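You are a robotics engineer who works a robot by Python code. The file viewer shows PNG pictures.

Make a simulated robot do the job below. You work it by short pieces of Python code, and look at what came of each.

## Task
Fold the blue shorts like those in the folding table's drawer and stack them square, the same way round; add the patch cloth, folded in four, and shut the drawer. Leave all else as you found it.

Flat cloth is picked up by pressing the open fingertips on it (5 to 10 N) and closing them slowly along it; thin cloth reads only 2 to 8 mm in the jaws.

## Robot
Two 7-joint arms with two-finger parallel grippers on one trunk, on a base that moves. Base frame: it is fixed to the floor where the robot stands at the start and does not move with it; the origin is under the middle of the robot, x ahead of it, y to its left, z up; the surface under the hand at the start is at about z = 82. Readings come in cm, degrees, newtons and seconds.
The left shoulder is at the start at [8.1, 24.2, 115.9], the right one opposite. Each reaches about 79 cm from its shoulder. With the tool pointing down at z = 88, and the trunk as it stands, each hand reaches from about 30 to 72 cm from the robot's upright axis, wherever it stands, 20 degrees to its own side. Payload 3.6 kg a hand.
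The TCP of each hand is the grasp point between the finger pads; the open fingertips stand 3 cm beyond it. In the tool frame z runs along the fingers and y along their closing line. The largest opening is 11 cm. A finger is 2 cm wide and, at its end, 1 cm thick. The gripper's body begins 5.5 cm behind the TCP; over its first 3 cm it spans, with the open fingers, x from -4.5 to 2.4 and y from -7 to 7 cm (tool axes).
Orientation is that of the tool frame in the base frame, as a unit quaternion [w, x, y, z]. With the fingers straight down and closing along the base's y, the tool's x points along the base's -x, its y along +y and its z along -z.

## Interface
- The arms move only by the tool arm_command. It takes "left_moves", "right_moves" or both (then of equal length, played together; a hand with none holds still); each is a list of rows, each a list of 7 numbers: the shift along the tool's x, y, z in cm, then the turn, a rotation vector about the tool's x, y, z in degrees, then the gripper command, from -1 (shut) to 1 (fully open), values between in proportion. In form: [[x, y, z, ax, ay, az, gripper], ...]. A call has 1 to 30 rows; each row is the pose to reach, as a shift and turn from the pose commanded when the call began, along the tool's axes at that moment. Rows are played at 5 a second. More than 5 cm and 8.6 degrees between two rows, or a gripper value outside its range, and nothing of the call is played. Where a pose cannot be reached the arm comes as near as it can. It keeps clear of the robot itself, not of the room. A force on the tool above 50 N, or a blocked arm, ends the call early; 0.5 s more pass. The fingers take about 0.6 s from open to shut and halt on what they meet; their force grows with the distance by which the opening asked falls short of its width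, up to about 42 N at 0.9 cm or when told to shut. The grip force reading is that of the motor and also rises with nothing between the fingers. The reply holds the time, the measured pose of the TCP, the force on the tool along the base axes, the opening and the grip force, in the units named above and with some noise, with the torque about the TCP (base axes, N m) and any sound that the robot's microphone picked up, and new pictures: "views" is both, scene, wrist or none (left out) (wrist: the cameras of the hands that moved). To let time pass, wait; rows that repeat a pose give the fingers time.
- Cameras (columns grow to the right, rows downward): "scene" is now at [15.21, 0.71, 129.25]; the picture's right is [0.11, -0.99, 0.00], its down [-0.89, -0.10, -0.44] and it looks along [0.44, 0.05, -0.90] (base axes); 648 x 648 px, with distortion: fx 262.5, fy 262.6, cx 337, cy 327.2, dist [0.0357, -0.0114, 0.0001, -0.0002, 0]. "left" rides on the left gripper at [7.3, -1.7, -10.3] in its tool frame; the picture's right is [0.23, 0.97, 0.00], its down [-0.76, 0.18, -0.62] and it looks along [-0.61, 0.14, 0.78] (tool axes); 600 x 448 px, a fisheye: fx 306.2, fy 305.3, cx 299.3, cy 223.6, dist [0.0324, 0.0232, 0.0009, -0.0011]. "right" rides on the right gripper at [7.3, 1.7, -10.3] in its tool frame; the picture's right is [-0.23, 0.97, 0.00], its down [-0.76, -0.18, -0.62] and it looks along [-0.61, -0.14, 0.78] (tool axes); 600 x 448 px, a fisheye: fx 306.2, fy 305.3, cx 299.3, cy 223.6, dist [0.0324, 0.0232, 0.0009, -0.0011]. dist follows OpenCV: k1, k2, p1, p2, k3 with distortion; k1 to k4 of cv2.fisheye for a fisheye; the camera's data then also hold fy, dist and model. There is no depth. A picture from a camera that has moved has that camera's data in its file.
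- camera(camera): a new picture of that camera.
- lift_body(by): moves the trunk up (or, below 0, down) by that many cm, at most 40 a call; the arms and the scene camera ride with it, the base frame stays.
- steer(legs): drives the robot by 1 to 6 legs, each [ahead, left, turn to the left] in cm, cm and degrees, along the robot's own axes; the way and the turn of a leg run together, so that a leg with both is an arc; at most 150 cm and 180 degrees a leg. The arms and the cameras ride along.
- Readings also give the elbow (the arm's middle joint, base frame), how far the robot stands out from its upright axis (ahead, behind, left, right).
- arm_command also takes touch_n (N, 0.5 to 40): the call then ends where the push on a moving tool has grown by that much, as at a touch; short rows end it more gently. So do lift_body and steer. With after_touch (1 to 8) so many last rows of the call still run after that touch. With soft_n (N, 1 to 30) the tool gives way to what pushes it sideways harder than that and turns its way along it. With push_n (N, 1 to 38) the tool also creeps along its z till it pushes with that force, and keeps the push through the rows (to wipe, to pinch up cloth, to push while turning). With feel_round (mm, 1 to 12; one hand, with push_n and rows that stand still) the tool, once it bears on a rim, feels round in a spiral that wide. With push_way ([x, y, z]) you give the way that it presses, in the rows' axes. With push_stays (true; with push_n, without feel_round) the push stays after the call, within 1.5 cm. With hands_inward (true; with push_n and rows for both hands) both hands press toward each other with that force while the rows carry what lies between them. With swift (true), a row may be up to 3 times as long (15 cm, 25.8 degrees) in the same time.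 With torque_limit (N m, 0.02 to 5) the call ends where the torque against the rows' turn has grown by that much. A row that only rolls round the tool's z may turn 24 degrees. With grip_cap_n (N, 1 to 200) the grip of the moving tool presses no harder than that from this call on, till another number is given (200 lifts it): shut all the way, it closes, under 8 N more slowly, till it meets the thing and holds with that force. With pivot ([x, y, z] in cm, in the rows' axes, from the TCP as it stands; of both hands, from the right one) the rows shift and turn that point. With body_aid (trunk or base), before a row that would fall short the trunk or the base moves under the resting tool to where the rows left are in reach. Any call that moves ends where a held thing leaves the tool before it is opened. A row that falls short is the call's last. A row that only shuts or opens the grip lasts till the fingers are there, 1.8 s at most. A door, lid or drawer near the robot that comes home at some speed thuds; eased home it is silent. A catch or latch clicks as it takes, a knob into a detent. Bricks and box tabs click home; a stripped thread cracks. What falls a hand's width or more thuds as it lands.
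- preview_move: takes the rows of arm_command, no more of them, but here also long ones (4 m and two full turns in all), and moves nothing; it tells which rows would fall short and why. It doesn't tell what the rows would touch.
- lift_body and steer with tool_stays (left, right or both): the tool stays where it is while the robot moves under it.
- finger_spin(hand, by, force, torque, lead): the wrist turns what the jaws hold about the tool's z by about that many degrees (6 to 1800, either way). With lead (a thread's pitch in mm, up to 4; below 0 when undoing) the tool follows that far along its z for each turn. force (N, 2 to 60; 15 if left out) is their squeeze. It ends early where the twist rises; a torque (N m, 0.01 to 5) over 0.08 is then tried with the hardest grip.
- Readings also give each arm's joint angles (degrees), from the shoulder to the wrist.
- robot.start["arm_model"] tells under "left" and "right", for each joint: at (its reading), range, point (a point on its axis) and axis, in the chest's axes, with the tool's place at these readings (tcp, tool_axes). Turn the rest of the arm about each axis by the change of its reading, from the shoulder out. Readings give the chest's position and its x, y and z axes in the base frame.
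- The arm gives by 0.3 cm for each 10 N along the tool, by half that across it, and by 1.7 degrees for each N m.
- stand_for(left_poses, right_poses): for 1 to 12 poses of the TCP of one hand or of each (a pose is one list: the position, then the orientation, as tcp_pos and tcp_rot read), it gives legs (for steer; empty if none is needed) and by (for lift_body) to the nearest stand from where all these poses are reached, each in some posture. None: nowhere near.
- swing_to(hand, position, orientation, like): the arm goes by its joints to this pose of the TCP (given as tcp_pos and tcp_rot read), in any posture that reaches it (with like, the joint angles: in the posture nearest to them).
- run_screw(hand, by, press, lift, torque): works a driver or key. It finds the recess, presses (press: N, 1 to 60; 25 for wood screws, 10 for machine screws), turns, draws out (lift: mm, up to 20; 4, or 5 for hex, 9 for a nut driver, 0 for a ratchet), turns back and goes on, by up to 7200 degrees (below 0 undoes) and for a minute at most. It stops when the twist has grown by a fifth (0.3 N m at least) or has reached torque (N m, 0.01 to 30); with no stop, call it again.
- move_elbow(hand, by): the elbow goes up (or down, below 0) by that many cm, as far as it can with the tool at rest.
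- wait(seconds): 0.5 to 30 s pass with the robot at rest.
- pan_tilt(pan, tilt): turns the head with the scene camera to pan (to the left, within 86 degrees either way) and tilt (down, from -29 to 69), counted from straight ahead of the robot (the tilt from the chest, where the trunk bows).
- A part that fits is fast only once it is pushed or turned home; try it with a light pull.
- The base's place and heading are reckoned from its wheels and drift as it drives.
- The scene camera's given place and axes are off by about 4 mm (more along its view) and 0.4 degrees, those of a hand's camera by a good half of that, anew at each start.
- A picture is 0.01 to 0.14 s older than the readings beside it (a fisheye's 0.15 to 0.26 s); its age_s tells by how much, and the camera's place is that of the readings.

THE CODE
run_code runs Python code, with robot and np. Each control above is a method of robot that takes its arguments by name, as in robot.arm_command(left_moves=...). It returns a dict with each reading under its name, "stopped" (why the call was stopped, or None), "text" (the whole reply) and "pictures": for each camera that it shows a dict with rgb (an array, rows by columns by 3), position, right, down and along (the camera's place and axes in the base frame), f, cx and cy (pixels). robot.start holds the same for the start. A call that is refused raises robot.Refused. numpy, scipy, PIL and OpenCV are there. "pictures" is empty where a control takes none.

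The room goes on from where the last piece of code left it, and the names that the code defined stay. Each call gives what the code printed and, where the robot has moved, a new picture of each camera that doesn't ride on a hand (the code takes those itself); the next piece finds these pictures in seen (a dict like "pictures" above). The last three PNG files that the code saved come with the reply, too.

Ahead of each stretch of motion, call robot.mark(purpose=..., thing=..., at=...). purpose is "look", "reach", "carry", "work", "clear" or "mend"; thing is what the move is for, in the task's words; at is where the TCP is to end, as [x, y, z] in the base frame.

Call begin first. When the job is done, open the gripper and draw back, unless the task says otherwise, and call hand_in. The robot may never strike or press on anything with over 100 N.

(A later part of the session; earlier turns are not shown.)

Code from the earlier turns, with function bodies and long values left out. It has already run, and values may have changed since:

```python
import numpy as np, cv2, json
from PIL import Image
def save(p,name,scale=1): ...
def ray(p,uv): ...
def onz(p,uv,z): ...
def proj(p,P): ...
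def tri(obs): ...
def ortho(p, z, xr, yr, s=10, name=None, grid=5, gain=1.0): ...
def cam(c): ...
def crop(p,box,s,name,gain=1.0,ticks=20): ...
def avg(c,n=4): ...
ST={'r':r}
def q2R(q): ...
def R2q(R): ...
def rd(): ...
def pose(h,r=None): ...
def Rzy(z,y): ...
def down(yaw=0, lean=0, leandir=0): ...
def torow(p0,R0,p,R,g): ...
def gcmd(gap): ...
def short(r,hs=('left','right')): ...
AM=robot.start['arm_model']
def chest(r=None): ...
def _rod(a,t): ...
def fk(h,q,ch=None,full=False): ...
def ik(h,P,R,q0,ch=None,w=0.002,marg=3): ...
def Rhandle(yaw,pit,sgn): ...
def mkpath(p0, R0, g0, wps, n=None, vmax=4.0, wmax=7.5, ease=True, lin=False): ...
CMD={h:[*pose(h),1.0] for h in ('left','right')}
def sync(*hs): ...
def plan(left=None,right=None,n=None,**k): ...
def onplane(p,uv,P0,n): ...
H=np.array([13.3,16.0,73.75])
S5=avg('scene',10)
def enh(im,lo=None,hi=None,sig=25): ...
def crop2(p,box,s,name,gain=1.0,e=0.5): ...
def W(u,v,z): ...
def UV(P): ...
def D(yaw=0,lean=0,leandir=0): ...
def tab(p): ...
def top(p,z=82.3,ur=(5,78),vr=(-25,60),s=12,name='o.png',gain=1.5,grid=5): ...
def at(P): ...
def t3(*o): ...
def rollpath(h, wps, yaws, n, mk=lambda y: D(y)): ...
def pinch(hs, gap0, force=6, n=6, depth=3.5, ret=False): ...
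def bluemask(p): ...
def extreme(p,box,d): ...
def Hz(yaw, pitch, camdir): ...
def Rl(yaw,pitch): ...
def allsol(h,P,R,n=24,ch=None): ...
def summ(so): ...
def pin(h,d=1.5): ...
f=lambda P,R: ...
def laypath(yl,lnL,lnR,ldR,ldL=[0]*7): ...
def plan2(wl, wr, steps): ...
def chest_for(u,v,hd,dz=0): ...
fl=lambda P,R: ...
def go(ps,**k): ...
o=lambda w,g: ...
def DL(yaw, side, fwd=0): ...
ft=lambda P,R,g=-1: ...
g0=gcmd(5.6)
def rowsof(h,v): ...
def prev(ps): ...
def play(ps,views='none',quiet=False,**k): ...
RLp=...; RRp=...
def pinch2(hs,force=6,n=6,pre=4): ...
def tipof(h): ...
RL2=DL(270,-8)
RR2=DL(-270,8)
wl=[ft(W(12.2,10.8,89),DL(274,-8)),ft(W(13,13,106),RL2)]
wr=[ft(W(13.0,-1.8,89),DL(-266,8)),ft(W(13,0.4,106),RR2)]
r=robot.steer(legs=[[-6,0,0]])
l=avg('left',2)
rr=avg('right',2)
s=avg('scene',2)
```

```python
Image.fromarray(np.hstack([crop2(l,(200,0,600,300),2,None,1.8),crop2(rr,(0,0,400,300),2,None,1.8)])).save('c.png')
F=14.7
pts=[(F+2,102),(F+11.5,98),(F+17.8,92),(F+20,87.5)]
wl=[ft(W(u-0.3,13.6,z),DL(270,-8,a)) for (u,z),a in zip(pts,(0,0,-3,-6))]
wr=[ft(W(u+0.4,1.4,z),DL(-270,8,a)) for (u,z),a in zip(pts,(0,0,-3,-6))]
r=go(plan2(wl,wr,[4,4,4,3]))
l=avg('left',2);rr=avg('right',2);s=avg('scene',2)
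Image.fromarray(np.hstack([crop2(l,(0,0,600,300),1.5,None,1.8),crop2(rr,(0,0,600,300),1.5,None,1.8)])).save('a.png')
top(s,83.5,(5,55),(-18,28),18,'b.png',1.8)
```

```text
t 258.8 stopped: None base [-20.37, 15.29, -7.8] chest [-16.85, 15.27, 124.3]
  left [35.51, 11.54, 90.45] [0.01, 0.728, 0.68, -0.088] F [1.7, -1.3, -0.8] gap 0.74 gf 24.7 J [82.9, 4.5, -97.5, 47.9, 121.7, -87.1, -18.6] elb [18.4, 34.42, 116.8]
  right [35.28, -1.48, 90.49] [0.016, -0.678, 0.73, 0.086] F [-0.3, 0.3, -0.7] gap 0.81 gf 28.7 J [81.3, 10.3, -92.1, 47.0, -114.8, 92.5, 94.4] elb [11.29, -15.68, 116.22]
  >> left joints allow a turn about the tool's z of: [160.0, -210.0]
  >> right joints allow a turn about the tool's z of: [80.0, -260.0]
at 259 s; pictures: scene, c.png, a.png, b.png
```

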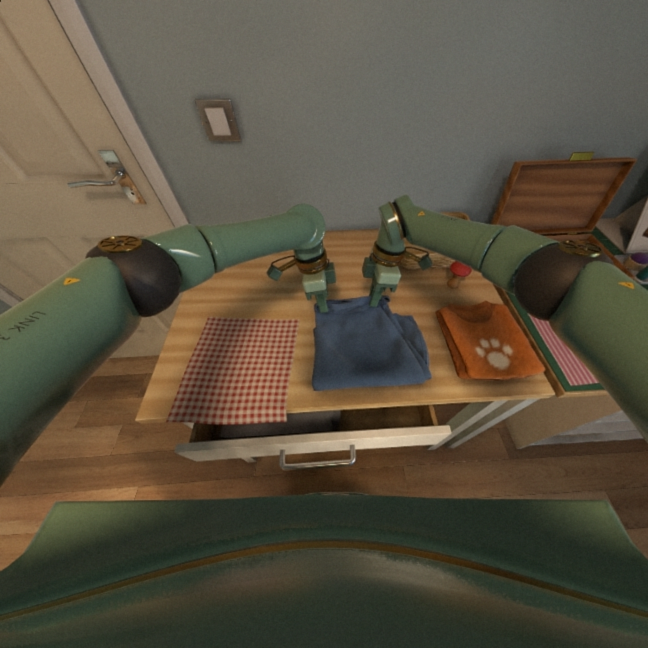

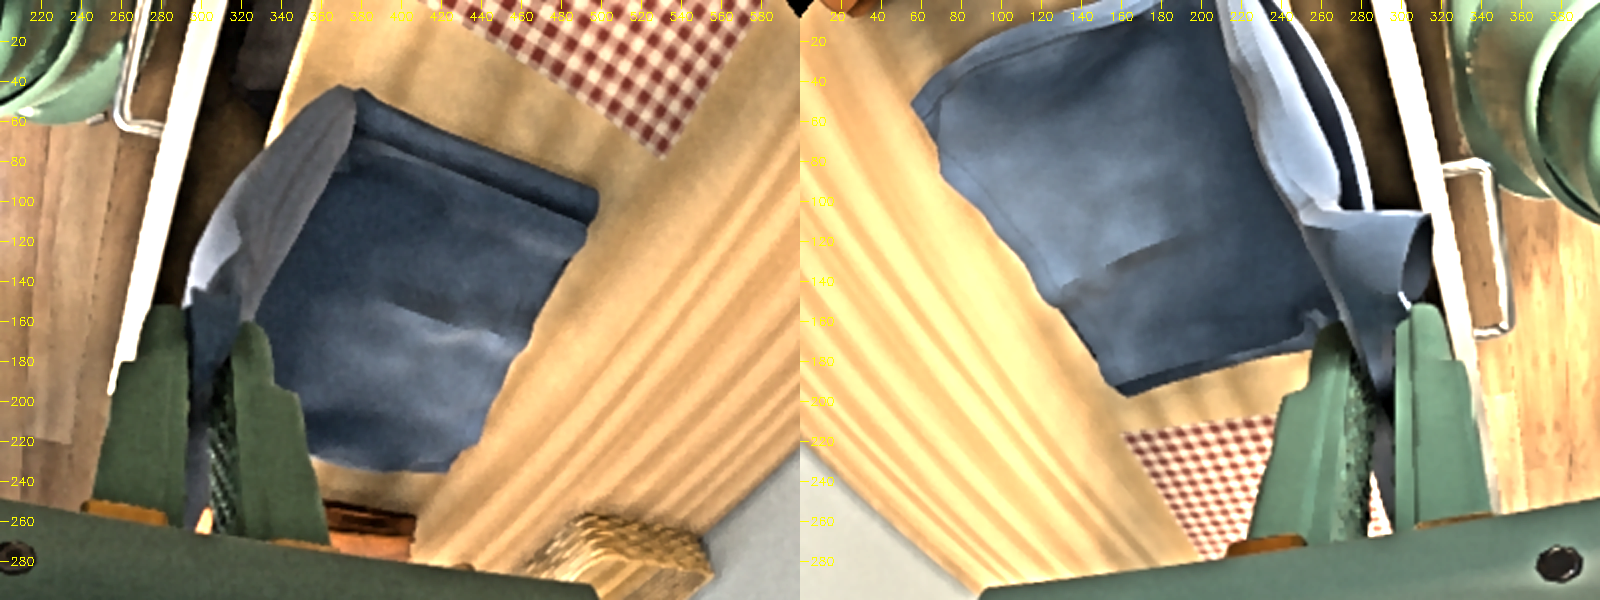

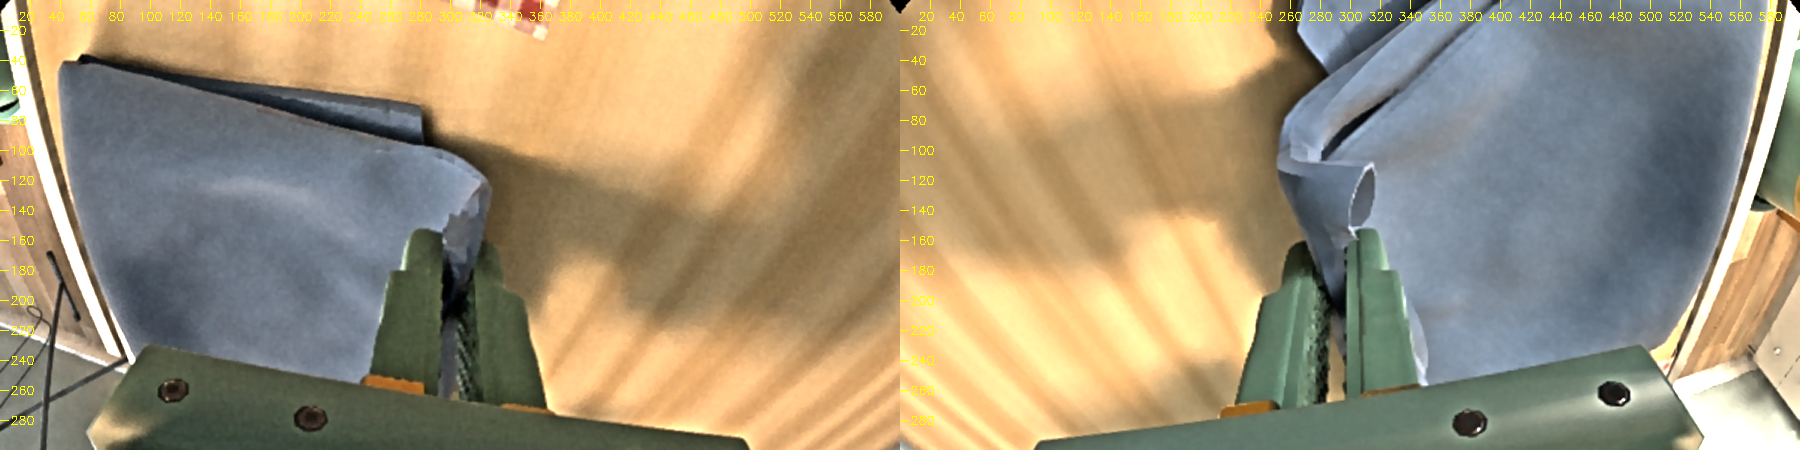

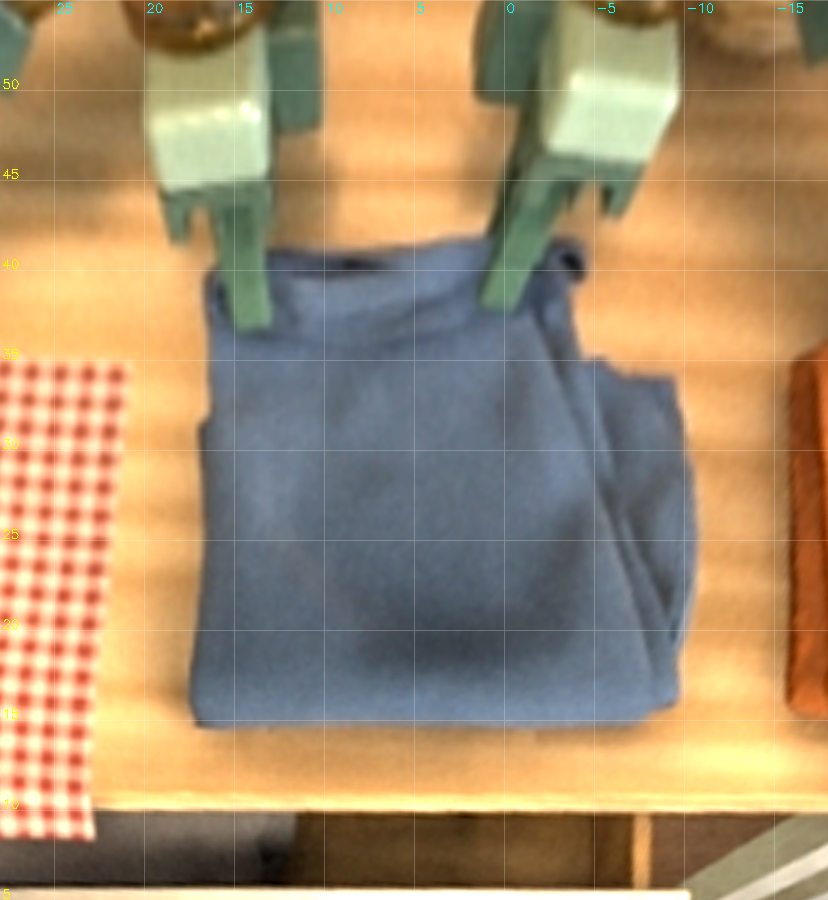

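```python
wl=[ft(W(35.2,13.6,85.8),DL(270,-8,-6)),ft(W(35.2,13.6,85.8),DL(270,-8,-6),gcmd(4.5))]
wr=[ft(W(35.9,1.4,85.8),DL(-270,8,-6)),ft(W(35.9,1.4,85.8),DL(-270,8,-6),gcmd(4.5))]
robot.mark(purpose="clear",thing="blue shorts",at=at(W(40,13.6,92)))
r=go(plan2(wl,wr,[2,2]))
l=avg('left',2);rr=avg('right',2);s=avg('scene',2)
Image.fromarray(np.hstack([crop2(l,(100,0,520,300),2,None,1.8),crop2(rr,(80,0,500,300),2,None,1.8)])).save('a.png')
top(s,83.5,(5,55),(-18,28),18,'b.png',1.8)
```

```text
t 260.8 stopped: None base [-20.37, 15.29, -7.8] chest [-16.85, 15.27, 124.3]
  left [36.32, 11.48, 88.72] [0.008, 0.727, 0.681, -0.088] F [2.0, -0.6, -0.9] gap 4.55 gf 0.0 J [80.6, 1.0, -96.5, 39.6, 121.1, -86.9, -23.4] elb [17.79, 32.59, 115.61]
  right [36.1, -1.53, 88.86] [0.016, -0.678, 0.73, 0.086] F [0.0, 0.0, -0.4] gap 4.51 gf 0.1 J [79.7, 6.5, -92.0, 38.6, -114.0, 91.3, 90.2] elb [11.51, -13.71, 115.4]
  >> left joints allow a turn about the tool's z of: [150.0, -210.0]
  >> right joints allow a turn about the tool's z of: [80.0, -260.0]
at 261 s; pictures: scene, a.png, b.png
```

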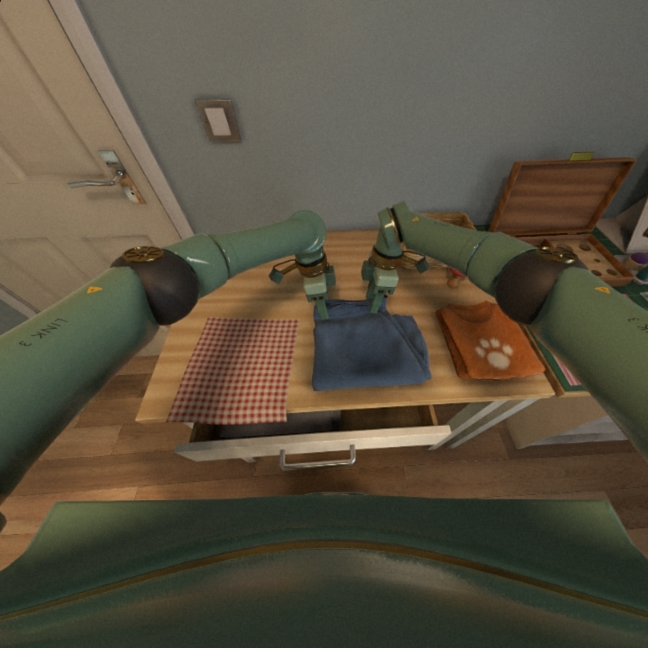

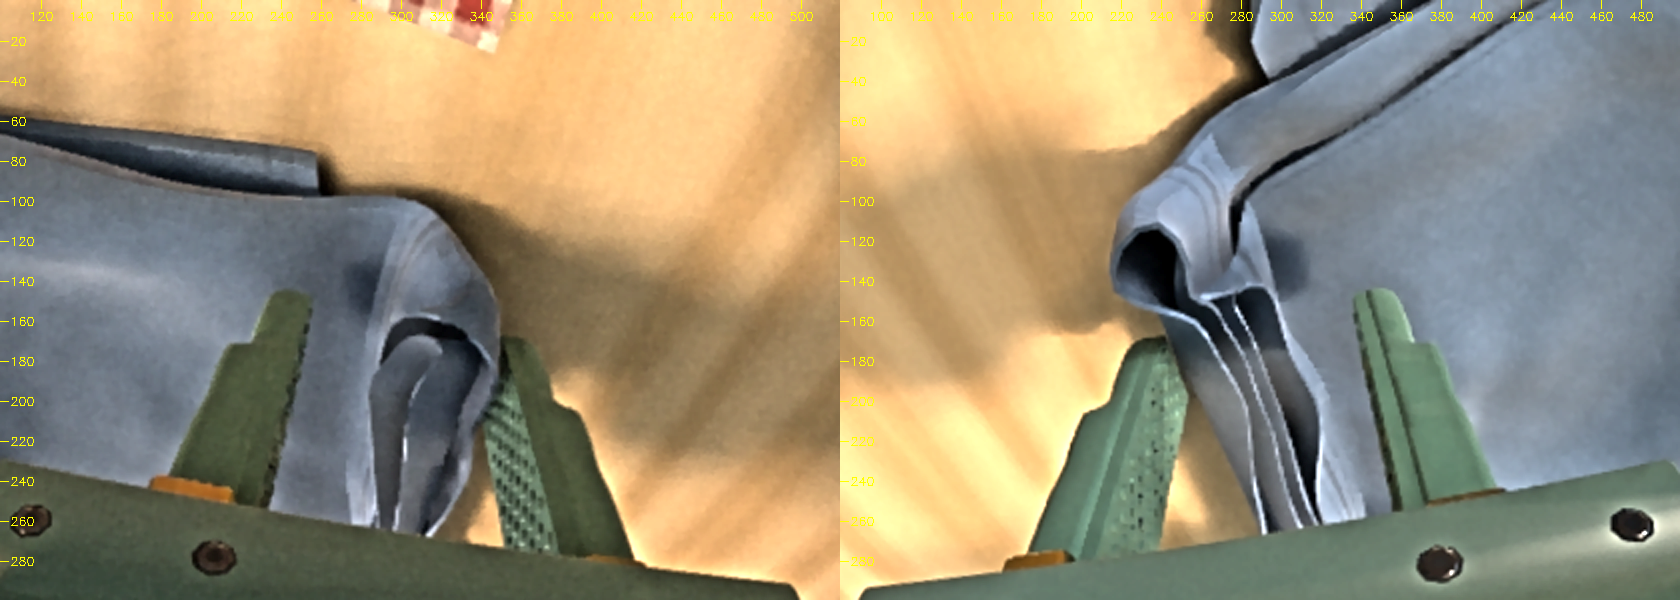

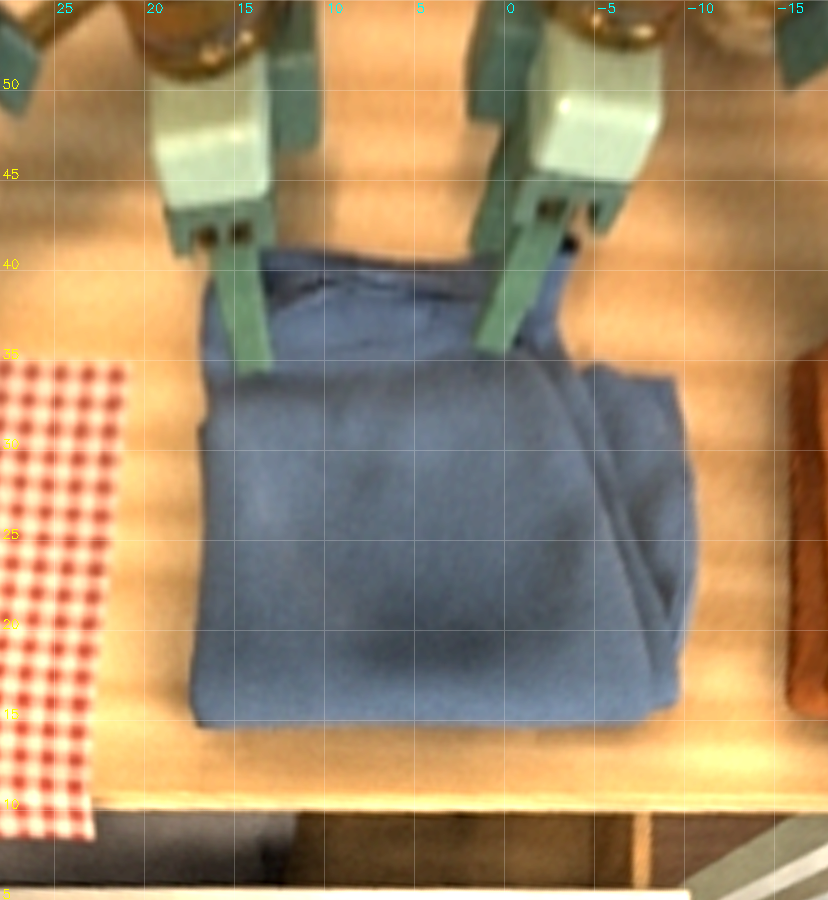

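```python
g=gcmd(4.5)
wl=[ft(W(42,13.6,85.5),DL(270,-8,14),g),ft(W(41,16,94),DL(270,-6,10),g)]
wr=[ft(W(42.7,1.4,85.5),DL(-270,8,14),g),ft(W(41,-2,94),DL(-270,6,10),g)]
r=go(plan2(wl,wr,[5,3]))
l=avg('left',3);rr=avg('right',3);s=avg('scene',4)
Image.fromarray(np.hstack([crop2(l,(0,0,520,300),1.7,None,1.8),crop2(rr,(80,0,600,300),1.7,None,1.8)])).save('a.png')
top(s,83.5,(5,55),(-18,28),18,'b.png',1.8)
```

```text
t 262.9 stopped: None base [-20.38, 15.29, -7.8] chest [-16.84, 15.25, 124.22]
  left [41.45, 13.36, 96.91] [0.101, 0.733, 0.673, 0.024] F [1.6, -0.8, -1.0] gap 4.55 gf 0.0 J [92.8, 9.2, -102.9, 56.4, 112.4, -78.0, -16.6] elb [19.5, 36.9, 121.71]
  right [40.03, -5.03, 97.11] [0.099, -0.683, 0.723, -0.031] F [0.0, 0.3, 0.0] gap 4.51 gf 0.0 J [88.0, 17.8, -91.9, 58.1, -119.7, 83.6, 102.3] elb [10.9, -19.78, 119.78]
  >> left joints allow a turn about the tool's z of: [160.0, -210.0]
  >> right joints allow a turn about the tool's z of: [80.0, -270.0]
at 263 s; pictures: scene, a.png, b.png
```

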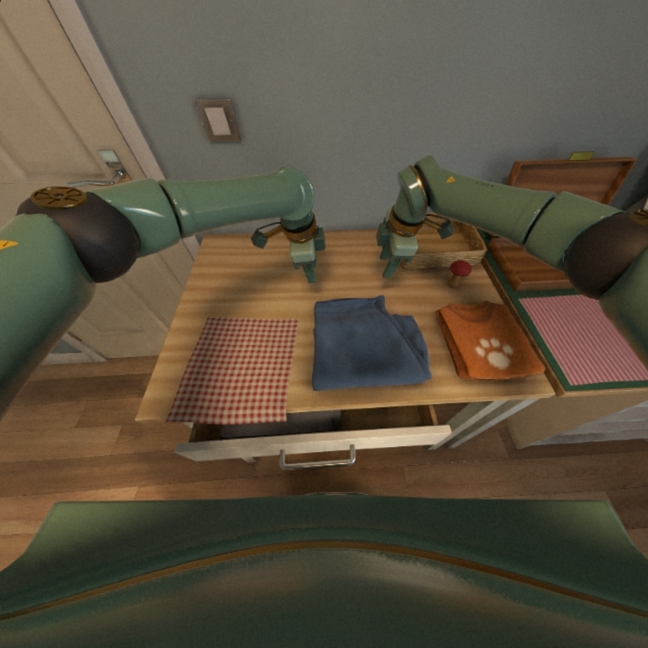

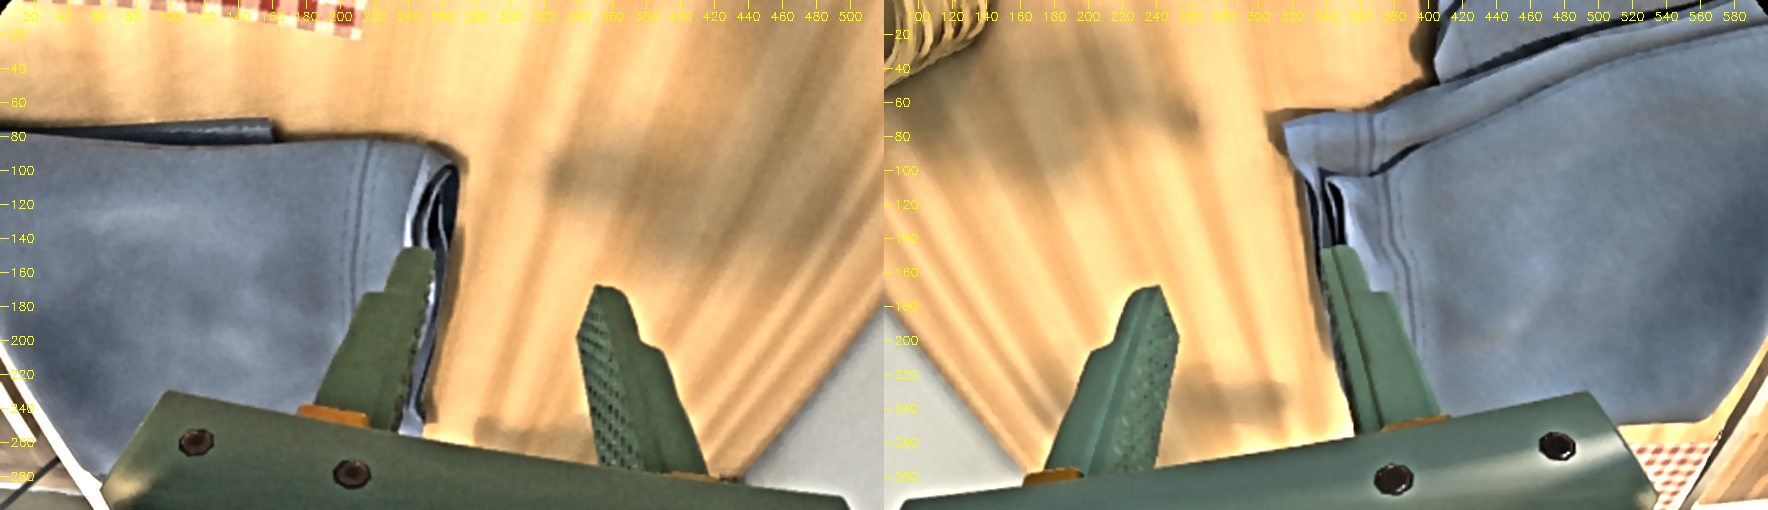

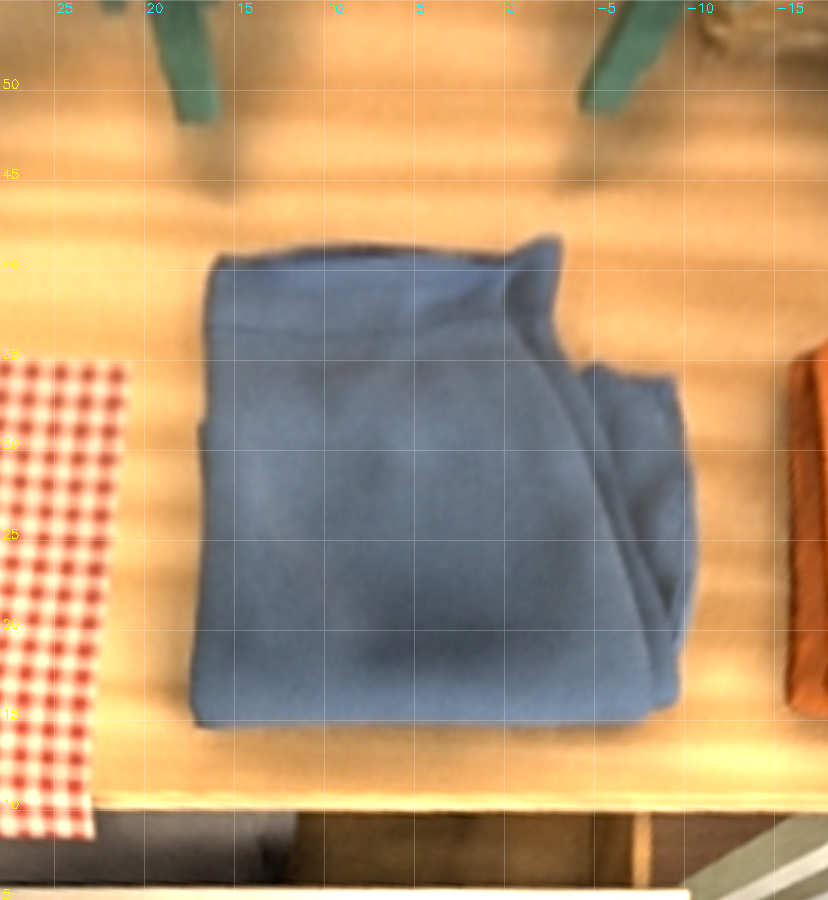

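```python
for z in (72,73): print(z,'model top corners',UV(onz(S5,[(186,344),(256,348.5),(133.5,451),(263,461)],z)).round(1).tolist())
print('legs',UV(onz(S5,[(288,375),(294.5,381)],71)).round(1).tolist())
print('floor corners',UV(onz(S5,[(190,330),(123,457),(372,343),(376,474)],69.5)).round(1).tolist())
print('rim',UV(onz(S5,[(166,320),(92,455),(378,333),(382,474)],78)).round(1).tolist())
print('front top inner/outer',UV(onz(S5,[(240,465),(240,475),(398,479),(399,490)],79)).round(1).tolist())
print('handle then',UV([-25.09,19.17,73.6]), UV(H))
print('table edge then',UV(onz(S5,[(118,309),(300,321)],82)).round(1).tolist())
crop2(s,(160,380,470,500),3.5,'a.png',1.5)
print('handle now',UV(onz(s,[(283,467),(353,463)],73.75)).round(1).tolist())
print('table edge now',UV(onz(s,[(137,417),(400,400)],82)).round(1).tolist())
```

```text
72 model top corners [[9.2, 41.0, 72.0], [9.0, 22.1, 72.0], [-17.2, 40.4, 72.0], [-17.5, 13.6, 72.0]]
73 model top corners [[8.6, 40.3, 73.0], [8.4, 21.7, 73.0], [-17.4, 39.6, 73.0], [-17.7, 13.4, 73.0]]
legs [[2.3, 12.4, 71.0], [0.8, 10.5, 71.0]]
floor corners [[15.7, 43.8, 69.5], [-17.9, 43.7, 69.5], [14.6, -9.0, 69.5], [-17.9, -9.3, 69.5]]
rim [[12.3, 44.8, 78.0], [-19.4, 43.1, 78.0], [11.8, -9.6, 78.0], [-19.2, -9.3, 78.0]]
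front top inner/outer [[-19.6, 15.6, 79.0], [-21.1, 15.2, 79.0], [-19.9, -11.9, 79.0], [-21.5, -11.9, 79.0]]
handle then [-26.37  17.37  73.6 ] [12.15 16.89 73.75]
table edge then [[11.8, 54.2, 82.0], [11.1, 9.5, 82.0]]
handle now [[1.6, 24.6, 73.8], [1.3, 9.2, 73.8]]
table edge now [[12.0, 54.2, 82.0], [11.7, -1.9, 82.0]]
at 263 s; pictures: a.png
```

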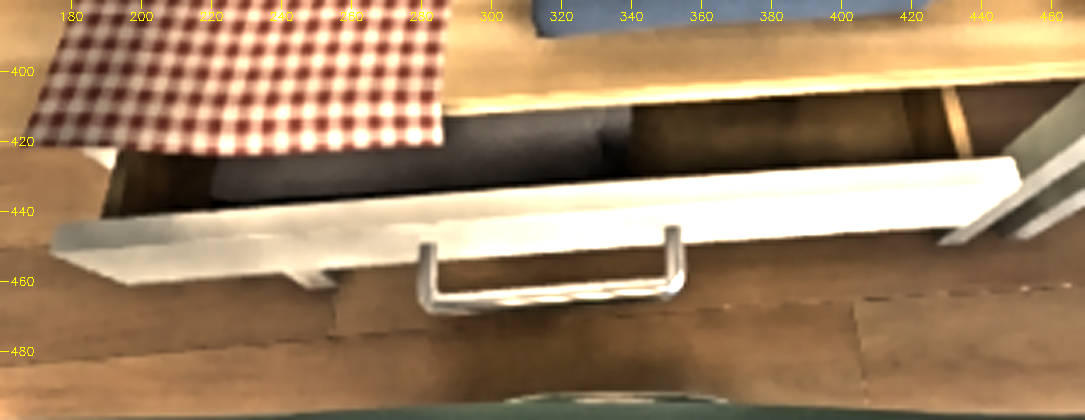

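```python
ql=np.array(ST['r']['left_joint angles']); qr=np.array(ST['r']['right_joint angles'])
for (u,v,hd,dz) in ((-44,3,0,-8),(-46,3,0,-8),(-46,3,0,-14)):
    ch=chest_for(u,v,hd,dz); print((u,v,hd,dz),UV(ch[0]))
    q=ql
    for P,R in ((W(1.4,21,75),DL(270,-10,12)),(W(-12,21,75),DL(270,-10,12)),(W(-26,21,75),DL(270,-10,12)),(W(17,14,85.3),DL(270,-8,5))):
        q,e=ik('left',P,R,q,ch); print('  L',UV(P),round(e,1),q.round(0),UV(fk('left',q,ch,True)[2][3]).round(0))
    q,e=ik('right',W(17,-5,85.3),DL(-270,8,5),qr,ch); print('  R',round(e,1),q.round(0))
```

```text
(-44, 3, 0, -8) [-38.09   3.44 116.22]
  L [ 1.4 21.  75. ] 0.0 [  77.   45. -105.  106.   72.  -62.   -0.] [-14.  48. 106.]
  L [-12.  21.  75.] 0.0 [  67.   54. -107.  130.   52.  -74.   22.] [-19.  51. 104.]
  L [-26.  21.  75.] 1.9 [  43.   56. -109.  141.   29.  -86.   35.] [-26.  52.  99.]
  L [17.  14.  85.3] 0.0 [ 76.  17. -69.  64.  97. -99. -18.] [ -8.  34. 105.]
  R 0.0 [  87.   16.  -91.   62. -121.   84.  112.]
(-46, 3, 0, -8) [-40.09   3.44 116.22]
  L [ 1.4 21.  75. ] 0.0 [  79.   43. -105.  102.   75.  -61.   -4.] [-15.  47. 106.]
  L [-12.  21.  75.] 0.0 [  69.   53. -107.  127.   55.  -71.   19.] [-20.  51. 104.]
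  L [-26.  21.  75.] 1.3 [  47.   56. -109.  141.   33.  -85.   34.] [-27.  52. 100.]
  L [17.  14.  85.3] 0.0 [ 78.  13. -69.  55.  97. -98. -23.] [ -9.  32. 105.]
  R 0.0 [  88.   12.  -91.   53. -119.   84.  106.]
(-46, 3, 0, -14) [-38.29   3.44 110.22]
  L [ 1.4 21.  75. ] 0.0 [  87.   48. -103.  113.   80.  -69.    2.] [-14.  49. 103.]
  L [-12.  21.  75.] 0.0 [  79.   56. -107.  139.   63.  -80.   24.] [-19.  52. 101.]
  L [-26.  21.  75.] 7.3 [ 37.  54. -84. 141.  54. -94.  23.] [-28.  51.  91.]
  L [17.  14.  85.3] 0.0 [  81.   16.  -61.   67.  101. -113.  -11.] [ -7.  34. 100.]
  R 0.0 [  96.   17.  -90.   65. -120.   91.  111.]
at 263 s; pictures: none, as the robot has not moved
```

```python
print(ST['r']['text'])
p=avg('scene',4)
crop2(p,(0,0,648,648),1.5,'s.png',1.0)
```

```text
time_s: 262.9
left_tcp_pos: [41.45, 13.36, 96.91]
left_tcp_rot: [0.101, 0.733, 0.673, 0.024]
left_force: [1.6, -0.8, -1.0]
left_torque: [0.09, 0.19, -0.01]
left_finger_gap: 4.55
left_grasp_force: 0.0
left_joint angles: [92.8, 9.2, -102.9, 56.4, 112.4, -78.0, -16.6]
left_elbow: [19.5, 36.9, 121.71]
right_tcp_pos: [40.03, -5.03, 97.11]
right_tcp_rot: [0.099, -0.683, 0.723, -0.031]
right_force: [0.0, 0.3, 0.0]
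right_torque: [-0.03, 0.0, -0.01]
right_finger_gap: 4.51
right_grasp_force: 0.0
right_joint angles: [88.0, 17.8, -91.9, 58.1, -119.7, 83.6, 102.3]
right_elbow: [10.9, -19.78, 119.78]
left joints allow a turn about the tool's z of: [160.0, -210.0]
right joints allow a turn about the tool's z of: [80.0, -270.0]
trunk travel left (down, up): [-35.6, 40.7]
robot x, y, heading: [-20.38, 15.29, -7.8]
stands out: [68.0, 32.0, 34.0, 38.0]
chest position: [-16.84, 15.25, 124.22]
chest axes: [[0.9855, -0.1348, -0.1028], [0.1355, 0.9908, 0.0001], [0.1019, -0.0141, 0.9947]]
head pan, tilt: [0.0, 54.1]
at 263 s; pictures: s.png
```

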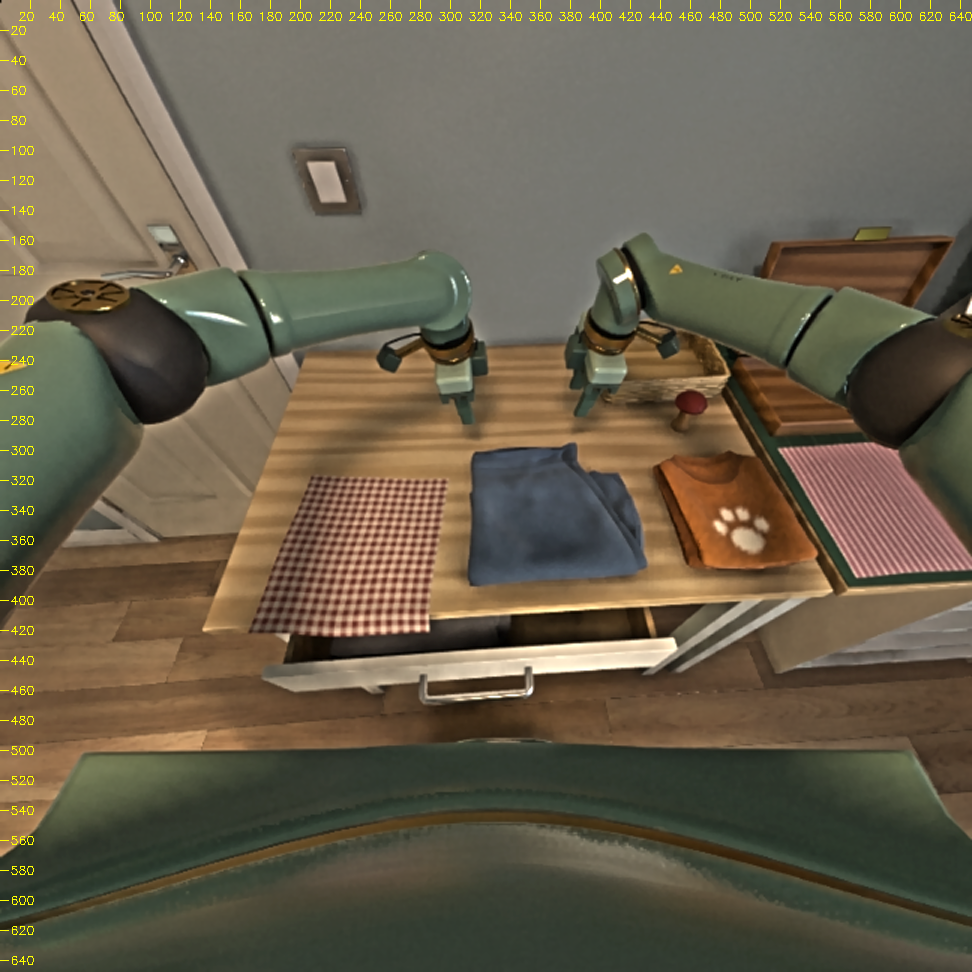

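```python
top(p,82.8,(0,50),(-18,54),12,'o.png',1.3,5)
print(AM['left']['range'],AM['right']['range'])
qL=np.array(ST['r']['left_joint angles']);qR=np.array(ST['r']['right_joint angles'])
def chk(h,seq,ch,q0):
    out=[]
    for P,R in seq:
        q,e=ik(h,P-R.apply([0,0,3.0]),R,q0,ch); q0=q; out.append((round(e,1),np.round(q).astype(int).tolist()))
    return out
for (bu,bv,dz) in [(-45,8,0),(-45,8,-8),(-45,14,-8),(-44,14,-12)]:
    ch=chest_for(bu,bv,0,dz)
    print('stand',bu,bv,dz)
    print(' handle',chk('left',[(W(u,21,72.2),DL(270,-10,12)) for u in (1.4,-12,-20,-25.8)],ch,qL))
    print(' pickL',chk('left',[(W(16.5,14,82.2),DL(270,-8,9)),(W(10,14,108),DL(270,-8,9))],ch,qL))
    print(' pickR',chk('right',[(W(16.5,-5,82.2),DL(-270,8,9)),(W(10,-5,108),DL(-270,8,9))],ch,qR))
    print(' layL',chk('left',[(W(6,37,96),DL(270,-8,9)),(W(-15.5,37,74),DL(270,-8,9))],ch,qL))
    print(' layR',chk('right',[(W(6,18,96),DL(-270,8,9)),(W(-15.5,18,74),DL(-270,8,9))],ch,qR))
```

```text
[[-66.0, 170.0], [-23.0, 147.0], [-147.0, 147.0], [2.0, 144.0], [-164.0, 164.0], [-164.0, 164.0], [-172.0, 172.0]] [[-66.0, 170.0], [-23.0, 147.0], [-147.0, 147.0], [2.0, 144.0], [-164.0, 164.0], [-164.0, 164.0], [-172.0, 172.0]]
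stand -45 8 0
 handle [(0.0, [67, 30, -107, 85, 68, -52, -5]), (0.0, [56, 39, -107, 110, 47, -66, 20]), (0.0, [48, 42, -108, 120, 37, -75, 31]), (0.0, [41, 43, -111, 125, 29, -81, 37])]
 pickL [(0.0, [79, 3, -103, 39, 108, -66, -35]), (0.0, [113, 20, -105, 82, 128, -85, -5])]
 pickR [(0.0, [75, 16, -90, 49, -120, 71, 104]), (0.0, [102, 33, -90, 88, -118, 99, 115])]
 layL [(0.0, [97, 57, -103, 99, 110, -78, -26]), (0.0, [58, 67, -109, 118, 49, -51, -2])]
 layR [(0.0, [88, -2, -92, 70, -129, 90, 136]), (0.6, [59, -1, -108, 89, -161, 82, 169])]
stand -45 8 -8
 handle [(0.0, [78, 37, -105, 104, 72, -65, 5]), (0.0, [68, 44, -108, 128, 55, -79, 29]), (0.0, [59, 45, -111, 138, 46, -91, 41]), (0.8, [49, 44, -113, 141, 38, -99, 48])]
 pickL [(0.0, [93, 13, -103, 64, 108, -74, -18]), (0.0, [124, 21, -100, 84, 137, -95, 0])]
 pickR [(0.0, [86, 26, -91, 71, -123, 81, 113]), (0.0, [115, 34, -87, 90, -115, 109, 112])]
 layL [(0.0, [109, 61, -99, 107, 120, -91, -18]), (0.0, [75, 77, -115, 135, 56, -60, 0])]
 layR [(0.0, [101, 0, -88, 78, -127, 99, 138]), (1.0, [69, -1, -104, 104, -161, 97, 169])]
stand -45 14 -8
 handle [(0.0, [78, 27, -105, 100, 72, -68, 12]), (0.0, [70, 31, -109, 124, 59, -84, 38]), (0.0, [62, 30, -113, 133, 52, -98, 52]), (0.0, [54, 28, -116, 137, 48, -109, 62])]
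 pickL [(0.0, [92, 3, -102, 54, 110, -75, -17]), (0.0, [123, 11, -99, 77, 138, -96, 3])]
 pickR [(0.0, [86, 33, -90, 73, -121, 80, 107]), (0.0, [116, 42, -88, 92, -115, 110, 106])]
 layL [(0.0, [111, 53, -101, 109, 119, -88, -10]), (0.0, [72, 65, -113, 137, 55, -71, 16])]
 layR [(0.0, [100, 11, -88, 89, -127, 99, 138]), (1.4, [71, 10, -105, 114, -161, 95, 169])]
stand -44 14 -12
 handle [(0.0, [83, 30, -104, 110, 75, -75, 19]), (0.0, [76, 31, -109, 133, 64, -92, 46]), (0.3, [67, 28, -114, 141, 60, -108, 63]), (1.9, [54, 22, -114, 141, 61, -126, 73])]
 pickL [(0.0, [99, 7, -102, 67, 111, -78, -8]), (0.0, [130, 12, -97, 79, 143, -100, 7])]
 pickR [(0.0, [92, 38, -90, 83, -122, 85, 111]), (0.0, [122, 43, -87, 94, -114, 116, 105])]
 layL [(0.0, [118, 55, -100, 113, 125, -94, -5]), (2.3, [73, 69, -106, 141, 65, -75, 11])]
 layR [(0.0, [107, 12, -86, 94, -125, 104, 139]), (1.7, [75, 9, -102, 121, -161, 104, 169])]
at 263 s; pictures: o.png
```

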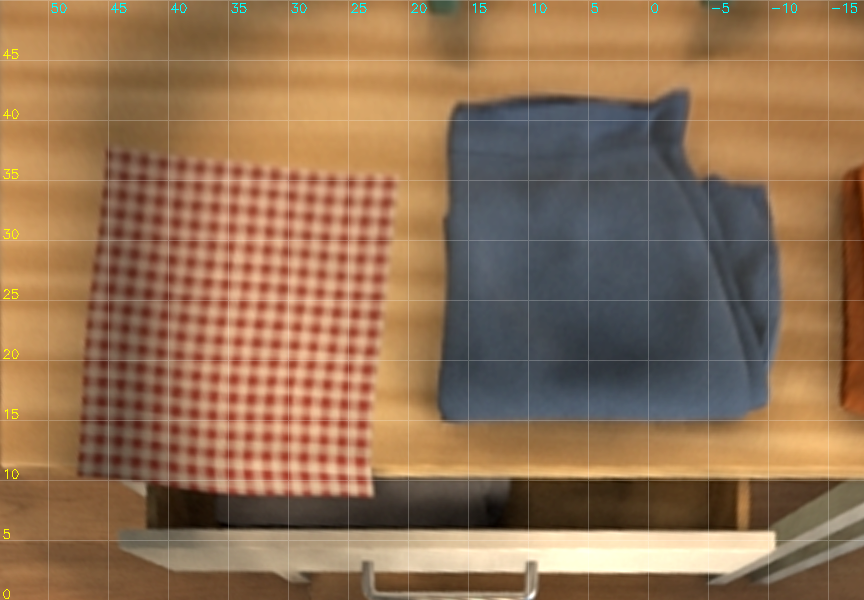

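```python
ch=chest_for(-45,5,0,0)
print(' handle',chk('left',[(W(u,21,72.2),DL(270,-10,12)) for u in (1.4,-12,-20,-26.5)],ch,qL))
print(' pickL',chk('left',[(W(17,14,82.2),DL(270,-8,9)),(W(10,14,108),DL(270,-8,9))],ch,qL))
print(' pickR',chk('right',[(W(17,-5,82.2),DL(-270,8,9)),(W(10,-5,108),DL(-270,8,9))],ch,qR))
ch=chest_for(-45,28,0,0)
print(' layL',chk('left',[(W(6,37,96),DL(270,-8,9)),(W(-15.5,37,74),DL(270,-8,3))],ch,qL))
print(' layR',chk('right',[(W(6,18,96),DL(-270,8,9)),(W(-15.5,18,74),DL(-270,8,3))],ch,qR))
def legto(u,v,hd):
    bx,by,bh=ST['r']['robot x, y, heading']
    d=W(u,v,0)[:2]-np.array([bx,by]); dh=(hd-4)-bh
    a=np.radians(bh+dh/2); 
    return [float(d[0]*np.cos(a)+d[1]*np.sin(a)),float(-d[0]*np.sin(a)+d[1]*np.cos(a)),float(dh)]
leg=legto(-45,5,0);print(leg)
```

```text
handle [(0.0, [67, 34, -107, 86, 69, -50, -8]), (0.0, [56, 44, -106, 111, 46, -63, 16]), (0.0, [47, 48, -108, 121, 35, -70, 26]), (0.0, [39, 49, -110, 127, 25, -77, 34])]
 pickL [(0.0, [79, 7, -102, 41, 109, -66, -37]), (0.0, [113, 24, -105, 85, 128, -86, -7])]
 pickR [(0.0, [75, 10, -90, 44, -120, 71, 104]), (0.0, [102, 28, -89, 87, -118, 99, 118])]
 layL [(0.0, [99, 28, -106, 96, 107, -76, 0]), (0.0, [65, 30, -114, 112, 62, -71, 28])]
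 layR [(0.0, [88, 32, -91, 98, -129, 89, 130]), (0.0, [56, 36, -103, 113, -161, 77, 157])]
[-23.297294308996687, -9.608826121772399, 3.8]
at 263 s; pictures: none, as the robot has not moved
```

```python
robot.mark(purpose='reach',thing="folding table's drawer",at=at(W(17,7,97)))
r=robot.steer(legs=[leg]); short(r); sync()
print(UV(np.r_[r['robot x, y, heading'][:2],0]),UV(tipof('left')),UV(tipof('right')))
p=avg('scene',4)
crop2(p,(150,200,520,520),2.5,'s.png',1.0)
top(p,73.75,(-15,20),(-15,50),14,'o.png',1.3,5)
```

```text
t 265.1 stopped: None base [-45.66, 8.68, -4.2] chest [-41.65, 8.25, 124.23]
  left [16.63, 10.18, 97.04] [0.099, 0.71, 0.697, 0.025] F [1.9, -0.3, -0.7] gap 4.55 gf 0.0 J [92.8, 9.2, -102.7, 56.2, 112.7, -78.3, -16.7] elb [-6.71, 32.2, 121.7]
  right [16.46, -8.31, 97.16] [-0.1, 0.706, -0.7, 0.027] F [-0.3, 0.1, 0.1] gap 4.51 gf 0.0 J [88.0, 17.7, -91.9, 57.7, -119.6, 83.7, 102.0] elb [-11.6, -24.8, 119.8]
[-46.15   5.47   0.  ] [16.42 11.04 94.1 ] [17.51 -6.79 94.22]
at 265 s; pictures: scene, s.png, o.png
```

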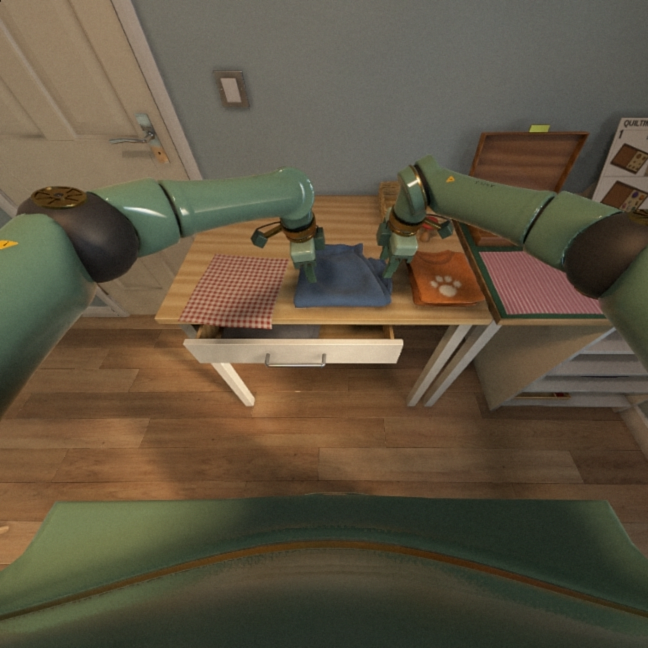

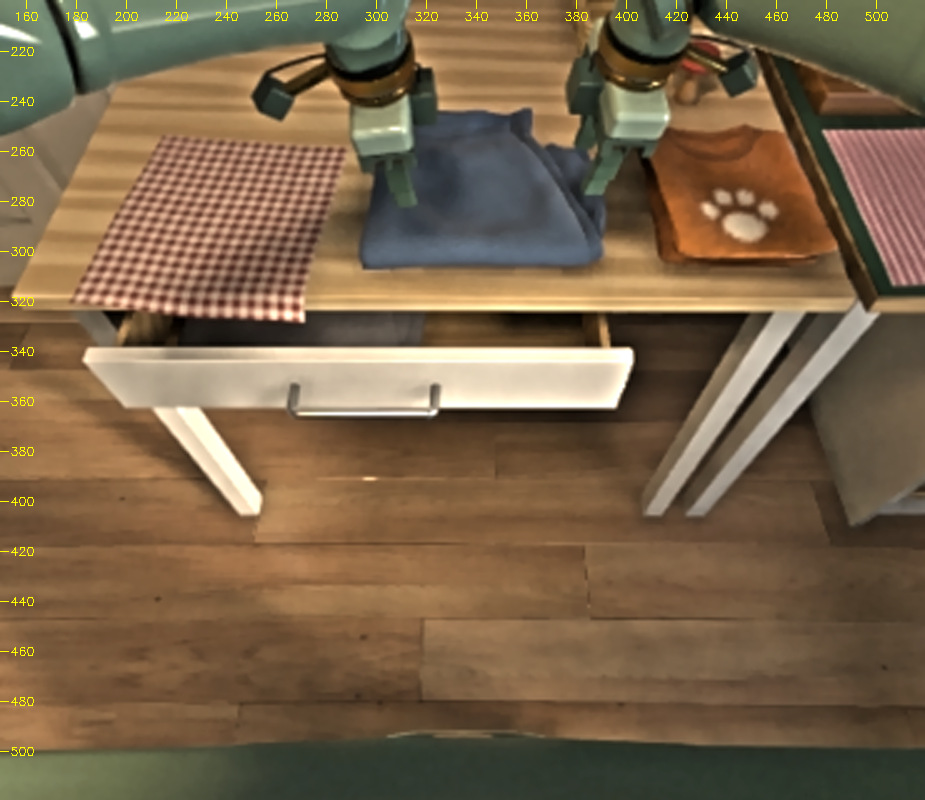

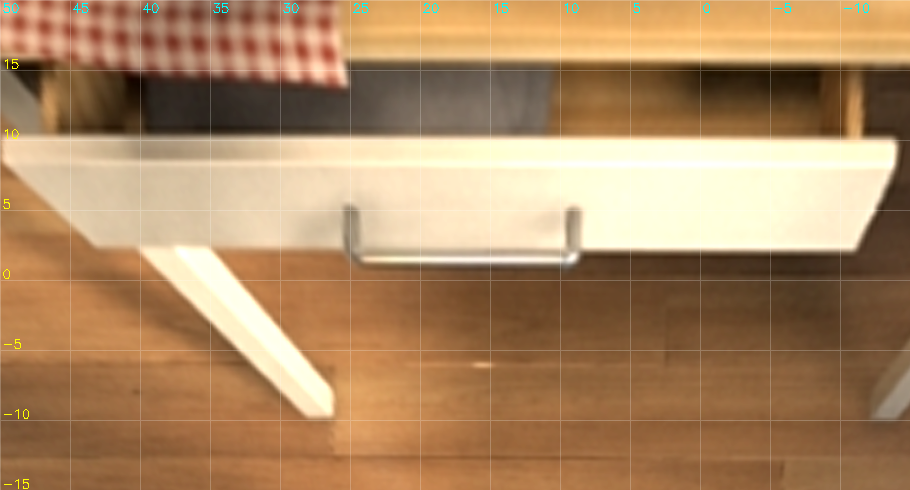

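```python
Rh=DL(270,-10,12); dz_=Rh.apply([0,0,1.0])
Bar=W(1.4,19,73.75)
robot.mark(purpose='reach',thing="drawer handle",at=at(Bar-dz_*1.3))
g=gcmd(2.9)
ps=plan(left=[ft(W(5,17,90.5),Rh,g),ft(Bar-dz_*6.0,Rh,g)],vmax=3.5)
r=go(ps)
pl=avg('left',3)
crop2(pl,(100,100,500,448),2.2,'l.png',1.0)
print(proj(pl,np.array([Bar,W(1.4,9.2,73.75),W(1.4,24.6,73.75),W(4.7,19,79),W(4.7,10,79)])))
top(pl,73.75,(-8,12),(5,32),30,'o.png',1.0,1)
```

```text
t 267.1 stopped: None base [-45.61, 8.7, -4.2] chest [-41.53, 8.3, 124.17]
  left [1.03, 20.55, 82.29] [0.135, 0.731, 0.669, 0.007] F [1.9, -0.6, -0.8] gap 2.96 gf 0.0 J [78.8, 37.6, -111.9, 100.1, 73.5, -56.8, 0.7] elb [-11.9, 47.4, 115.2]
  >> left joints allow a turn about the tool's z of: [190.0, -180.0]
[[301.43 131.36]
 [275.73 225.68]
 [324.28  51.51]
 [371.41 188.93]
 [326.33 271.27]]
at 267 s; pictures: scene, l.png, o.png
```

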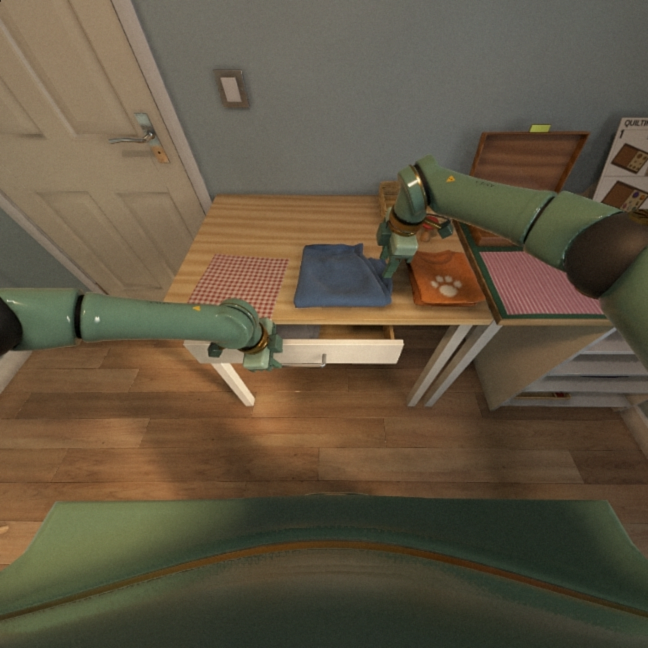

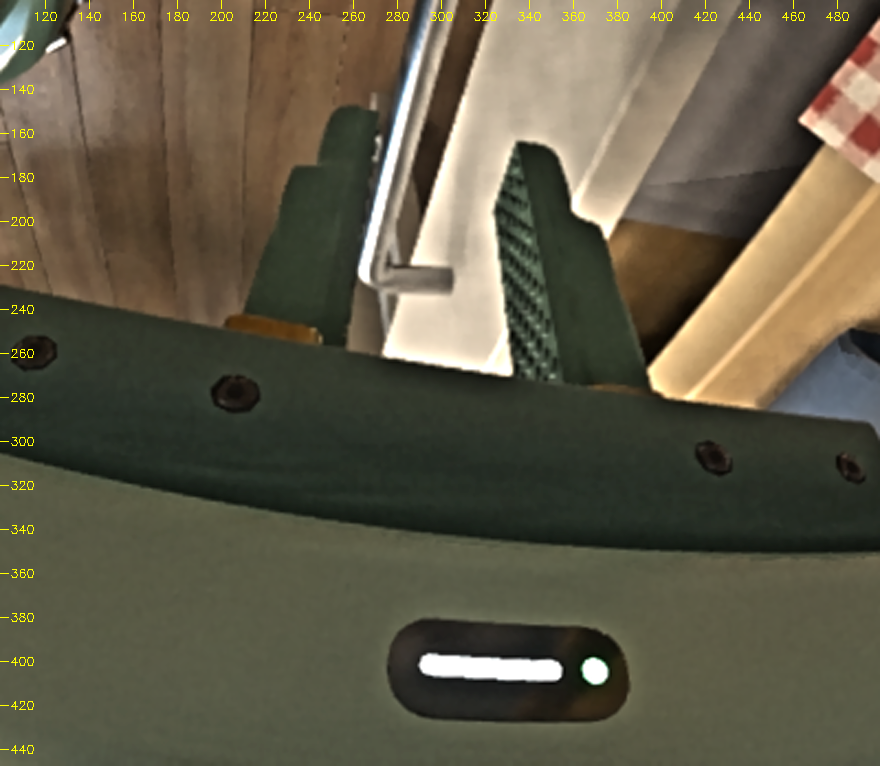

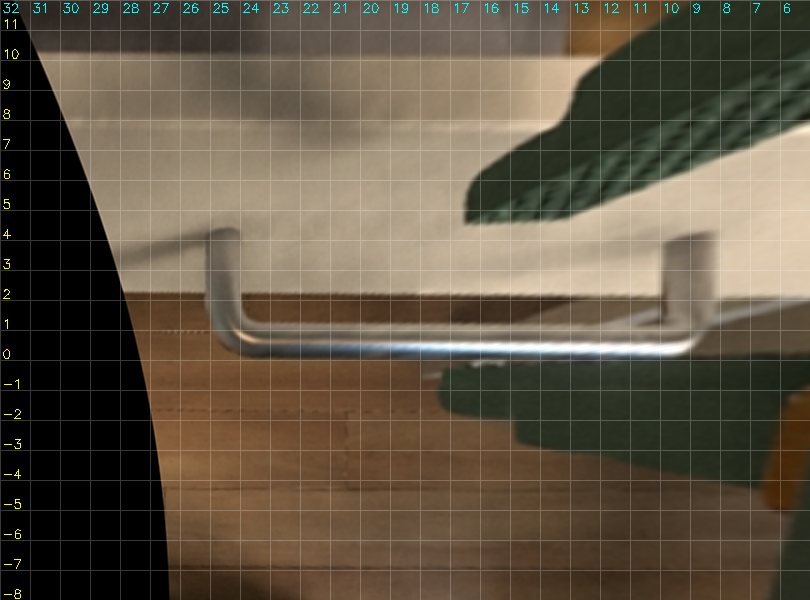

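```python
Bar=W(0.65,19,73.75)
g=gcmd(2.6)
ps=plan(left=[(Bar-dz_*5.5,Rh,g),(Bar-dz_*1.2,Rh,g)],vmax=1.0)
r=go(ps,touch_n=6)
if not r['stopped']:
    P0=CMD['left'][0]
    r=play({'left':[(P0,Rh,-1)]})
```

```text
t 270.6 stopped: None base [-45.61, 8.7, -4.2] chest [-41.52, 8.3, 124.17]
  left [1.88, 19.12, 74.79] [0.136, 0.731, 0.669, 0.008] F [-0.2, -0.2, -0.1] gap 2.55 gf 0.0 J [70.3, 29.4, -112.7, 84.4, 68.5, -47.9, -4.0] elb [-11.81, 43.49, 110.69]
  >> left joints allow a turn about the tool's z of: [180.0, -190.0]
t 271.2 stopped: None base [-45.61, 8.7, -4.2] chest [-41.52, 8.29, 124.17]
  left [1.93, 19.2, 74.9] [0.136, 0.731, 0.669, 0.008] F [1.2, -0.8, 1.2] gap 1.15 gf 42.1 J [70.5, 29.6, -112.7, 84.5, 68.8, -47.9, -4.3] elb [-11.79, 43.5, 110.8]
  >> left joints allow a turn about the tool's z of: [180.0, -190.0]
at 271 s; pictures: scene
```

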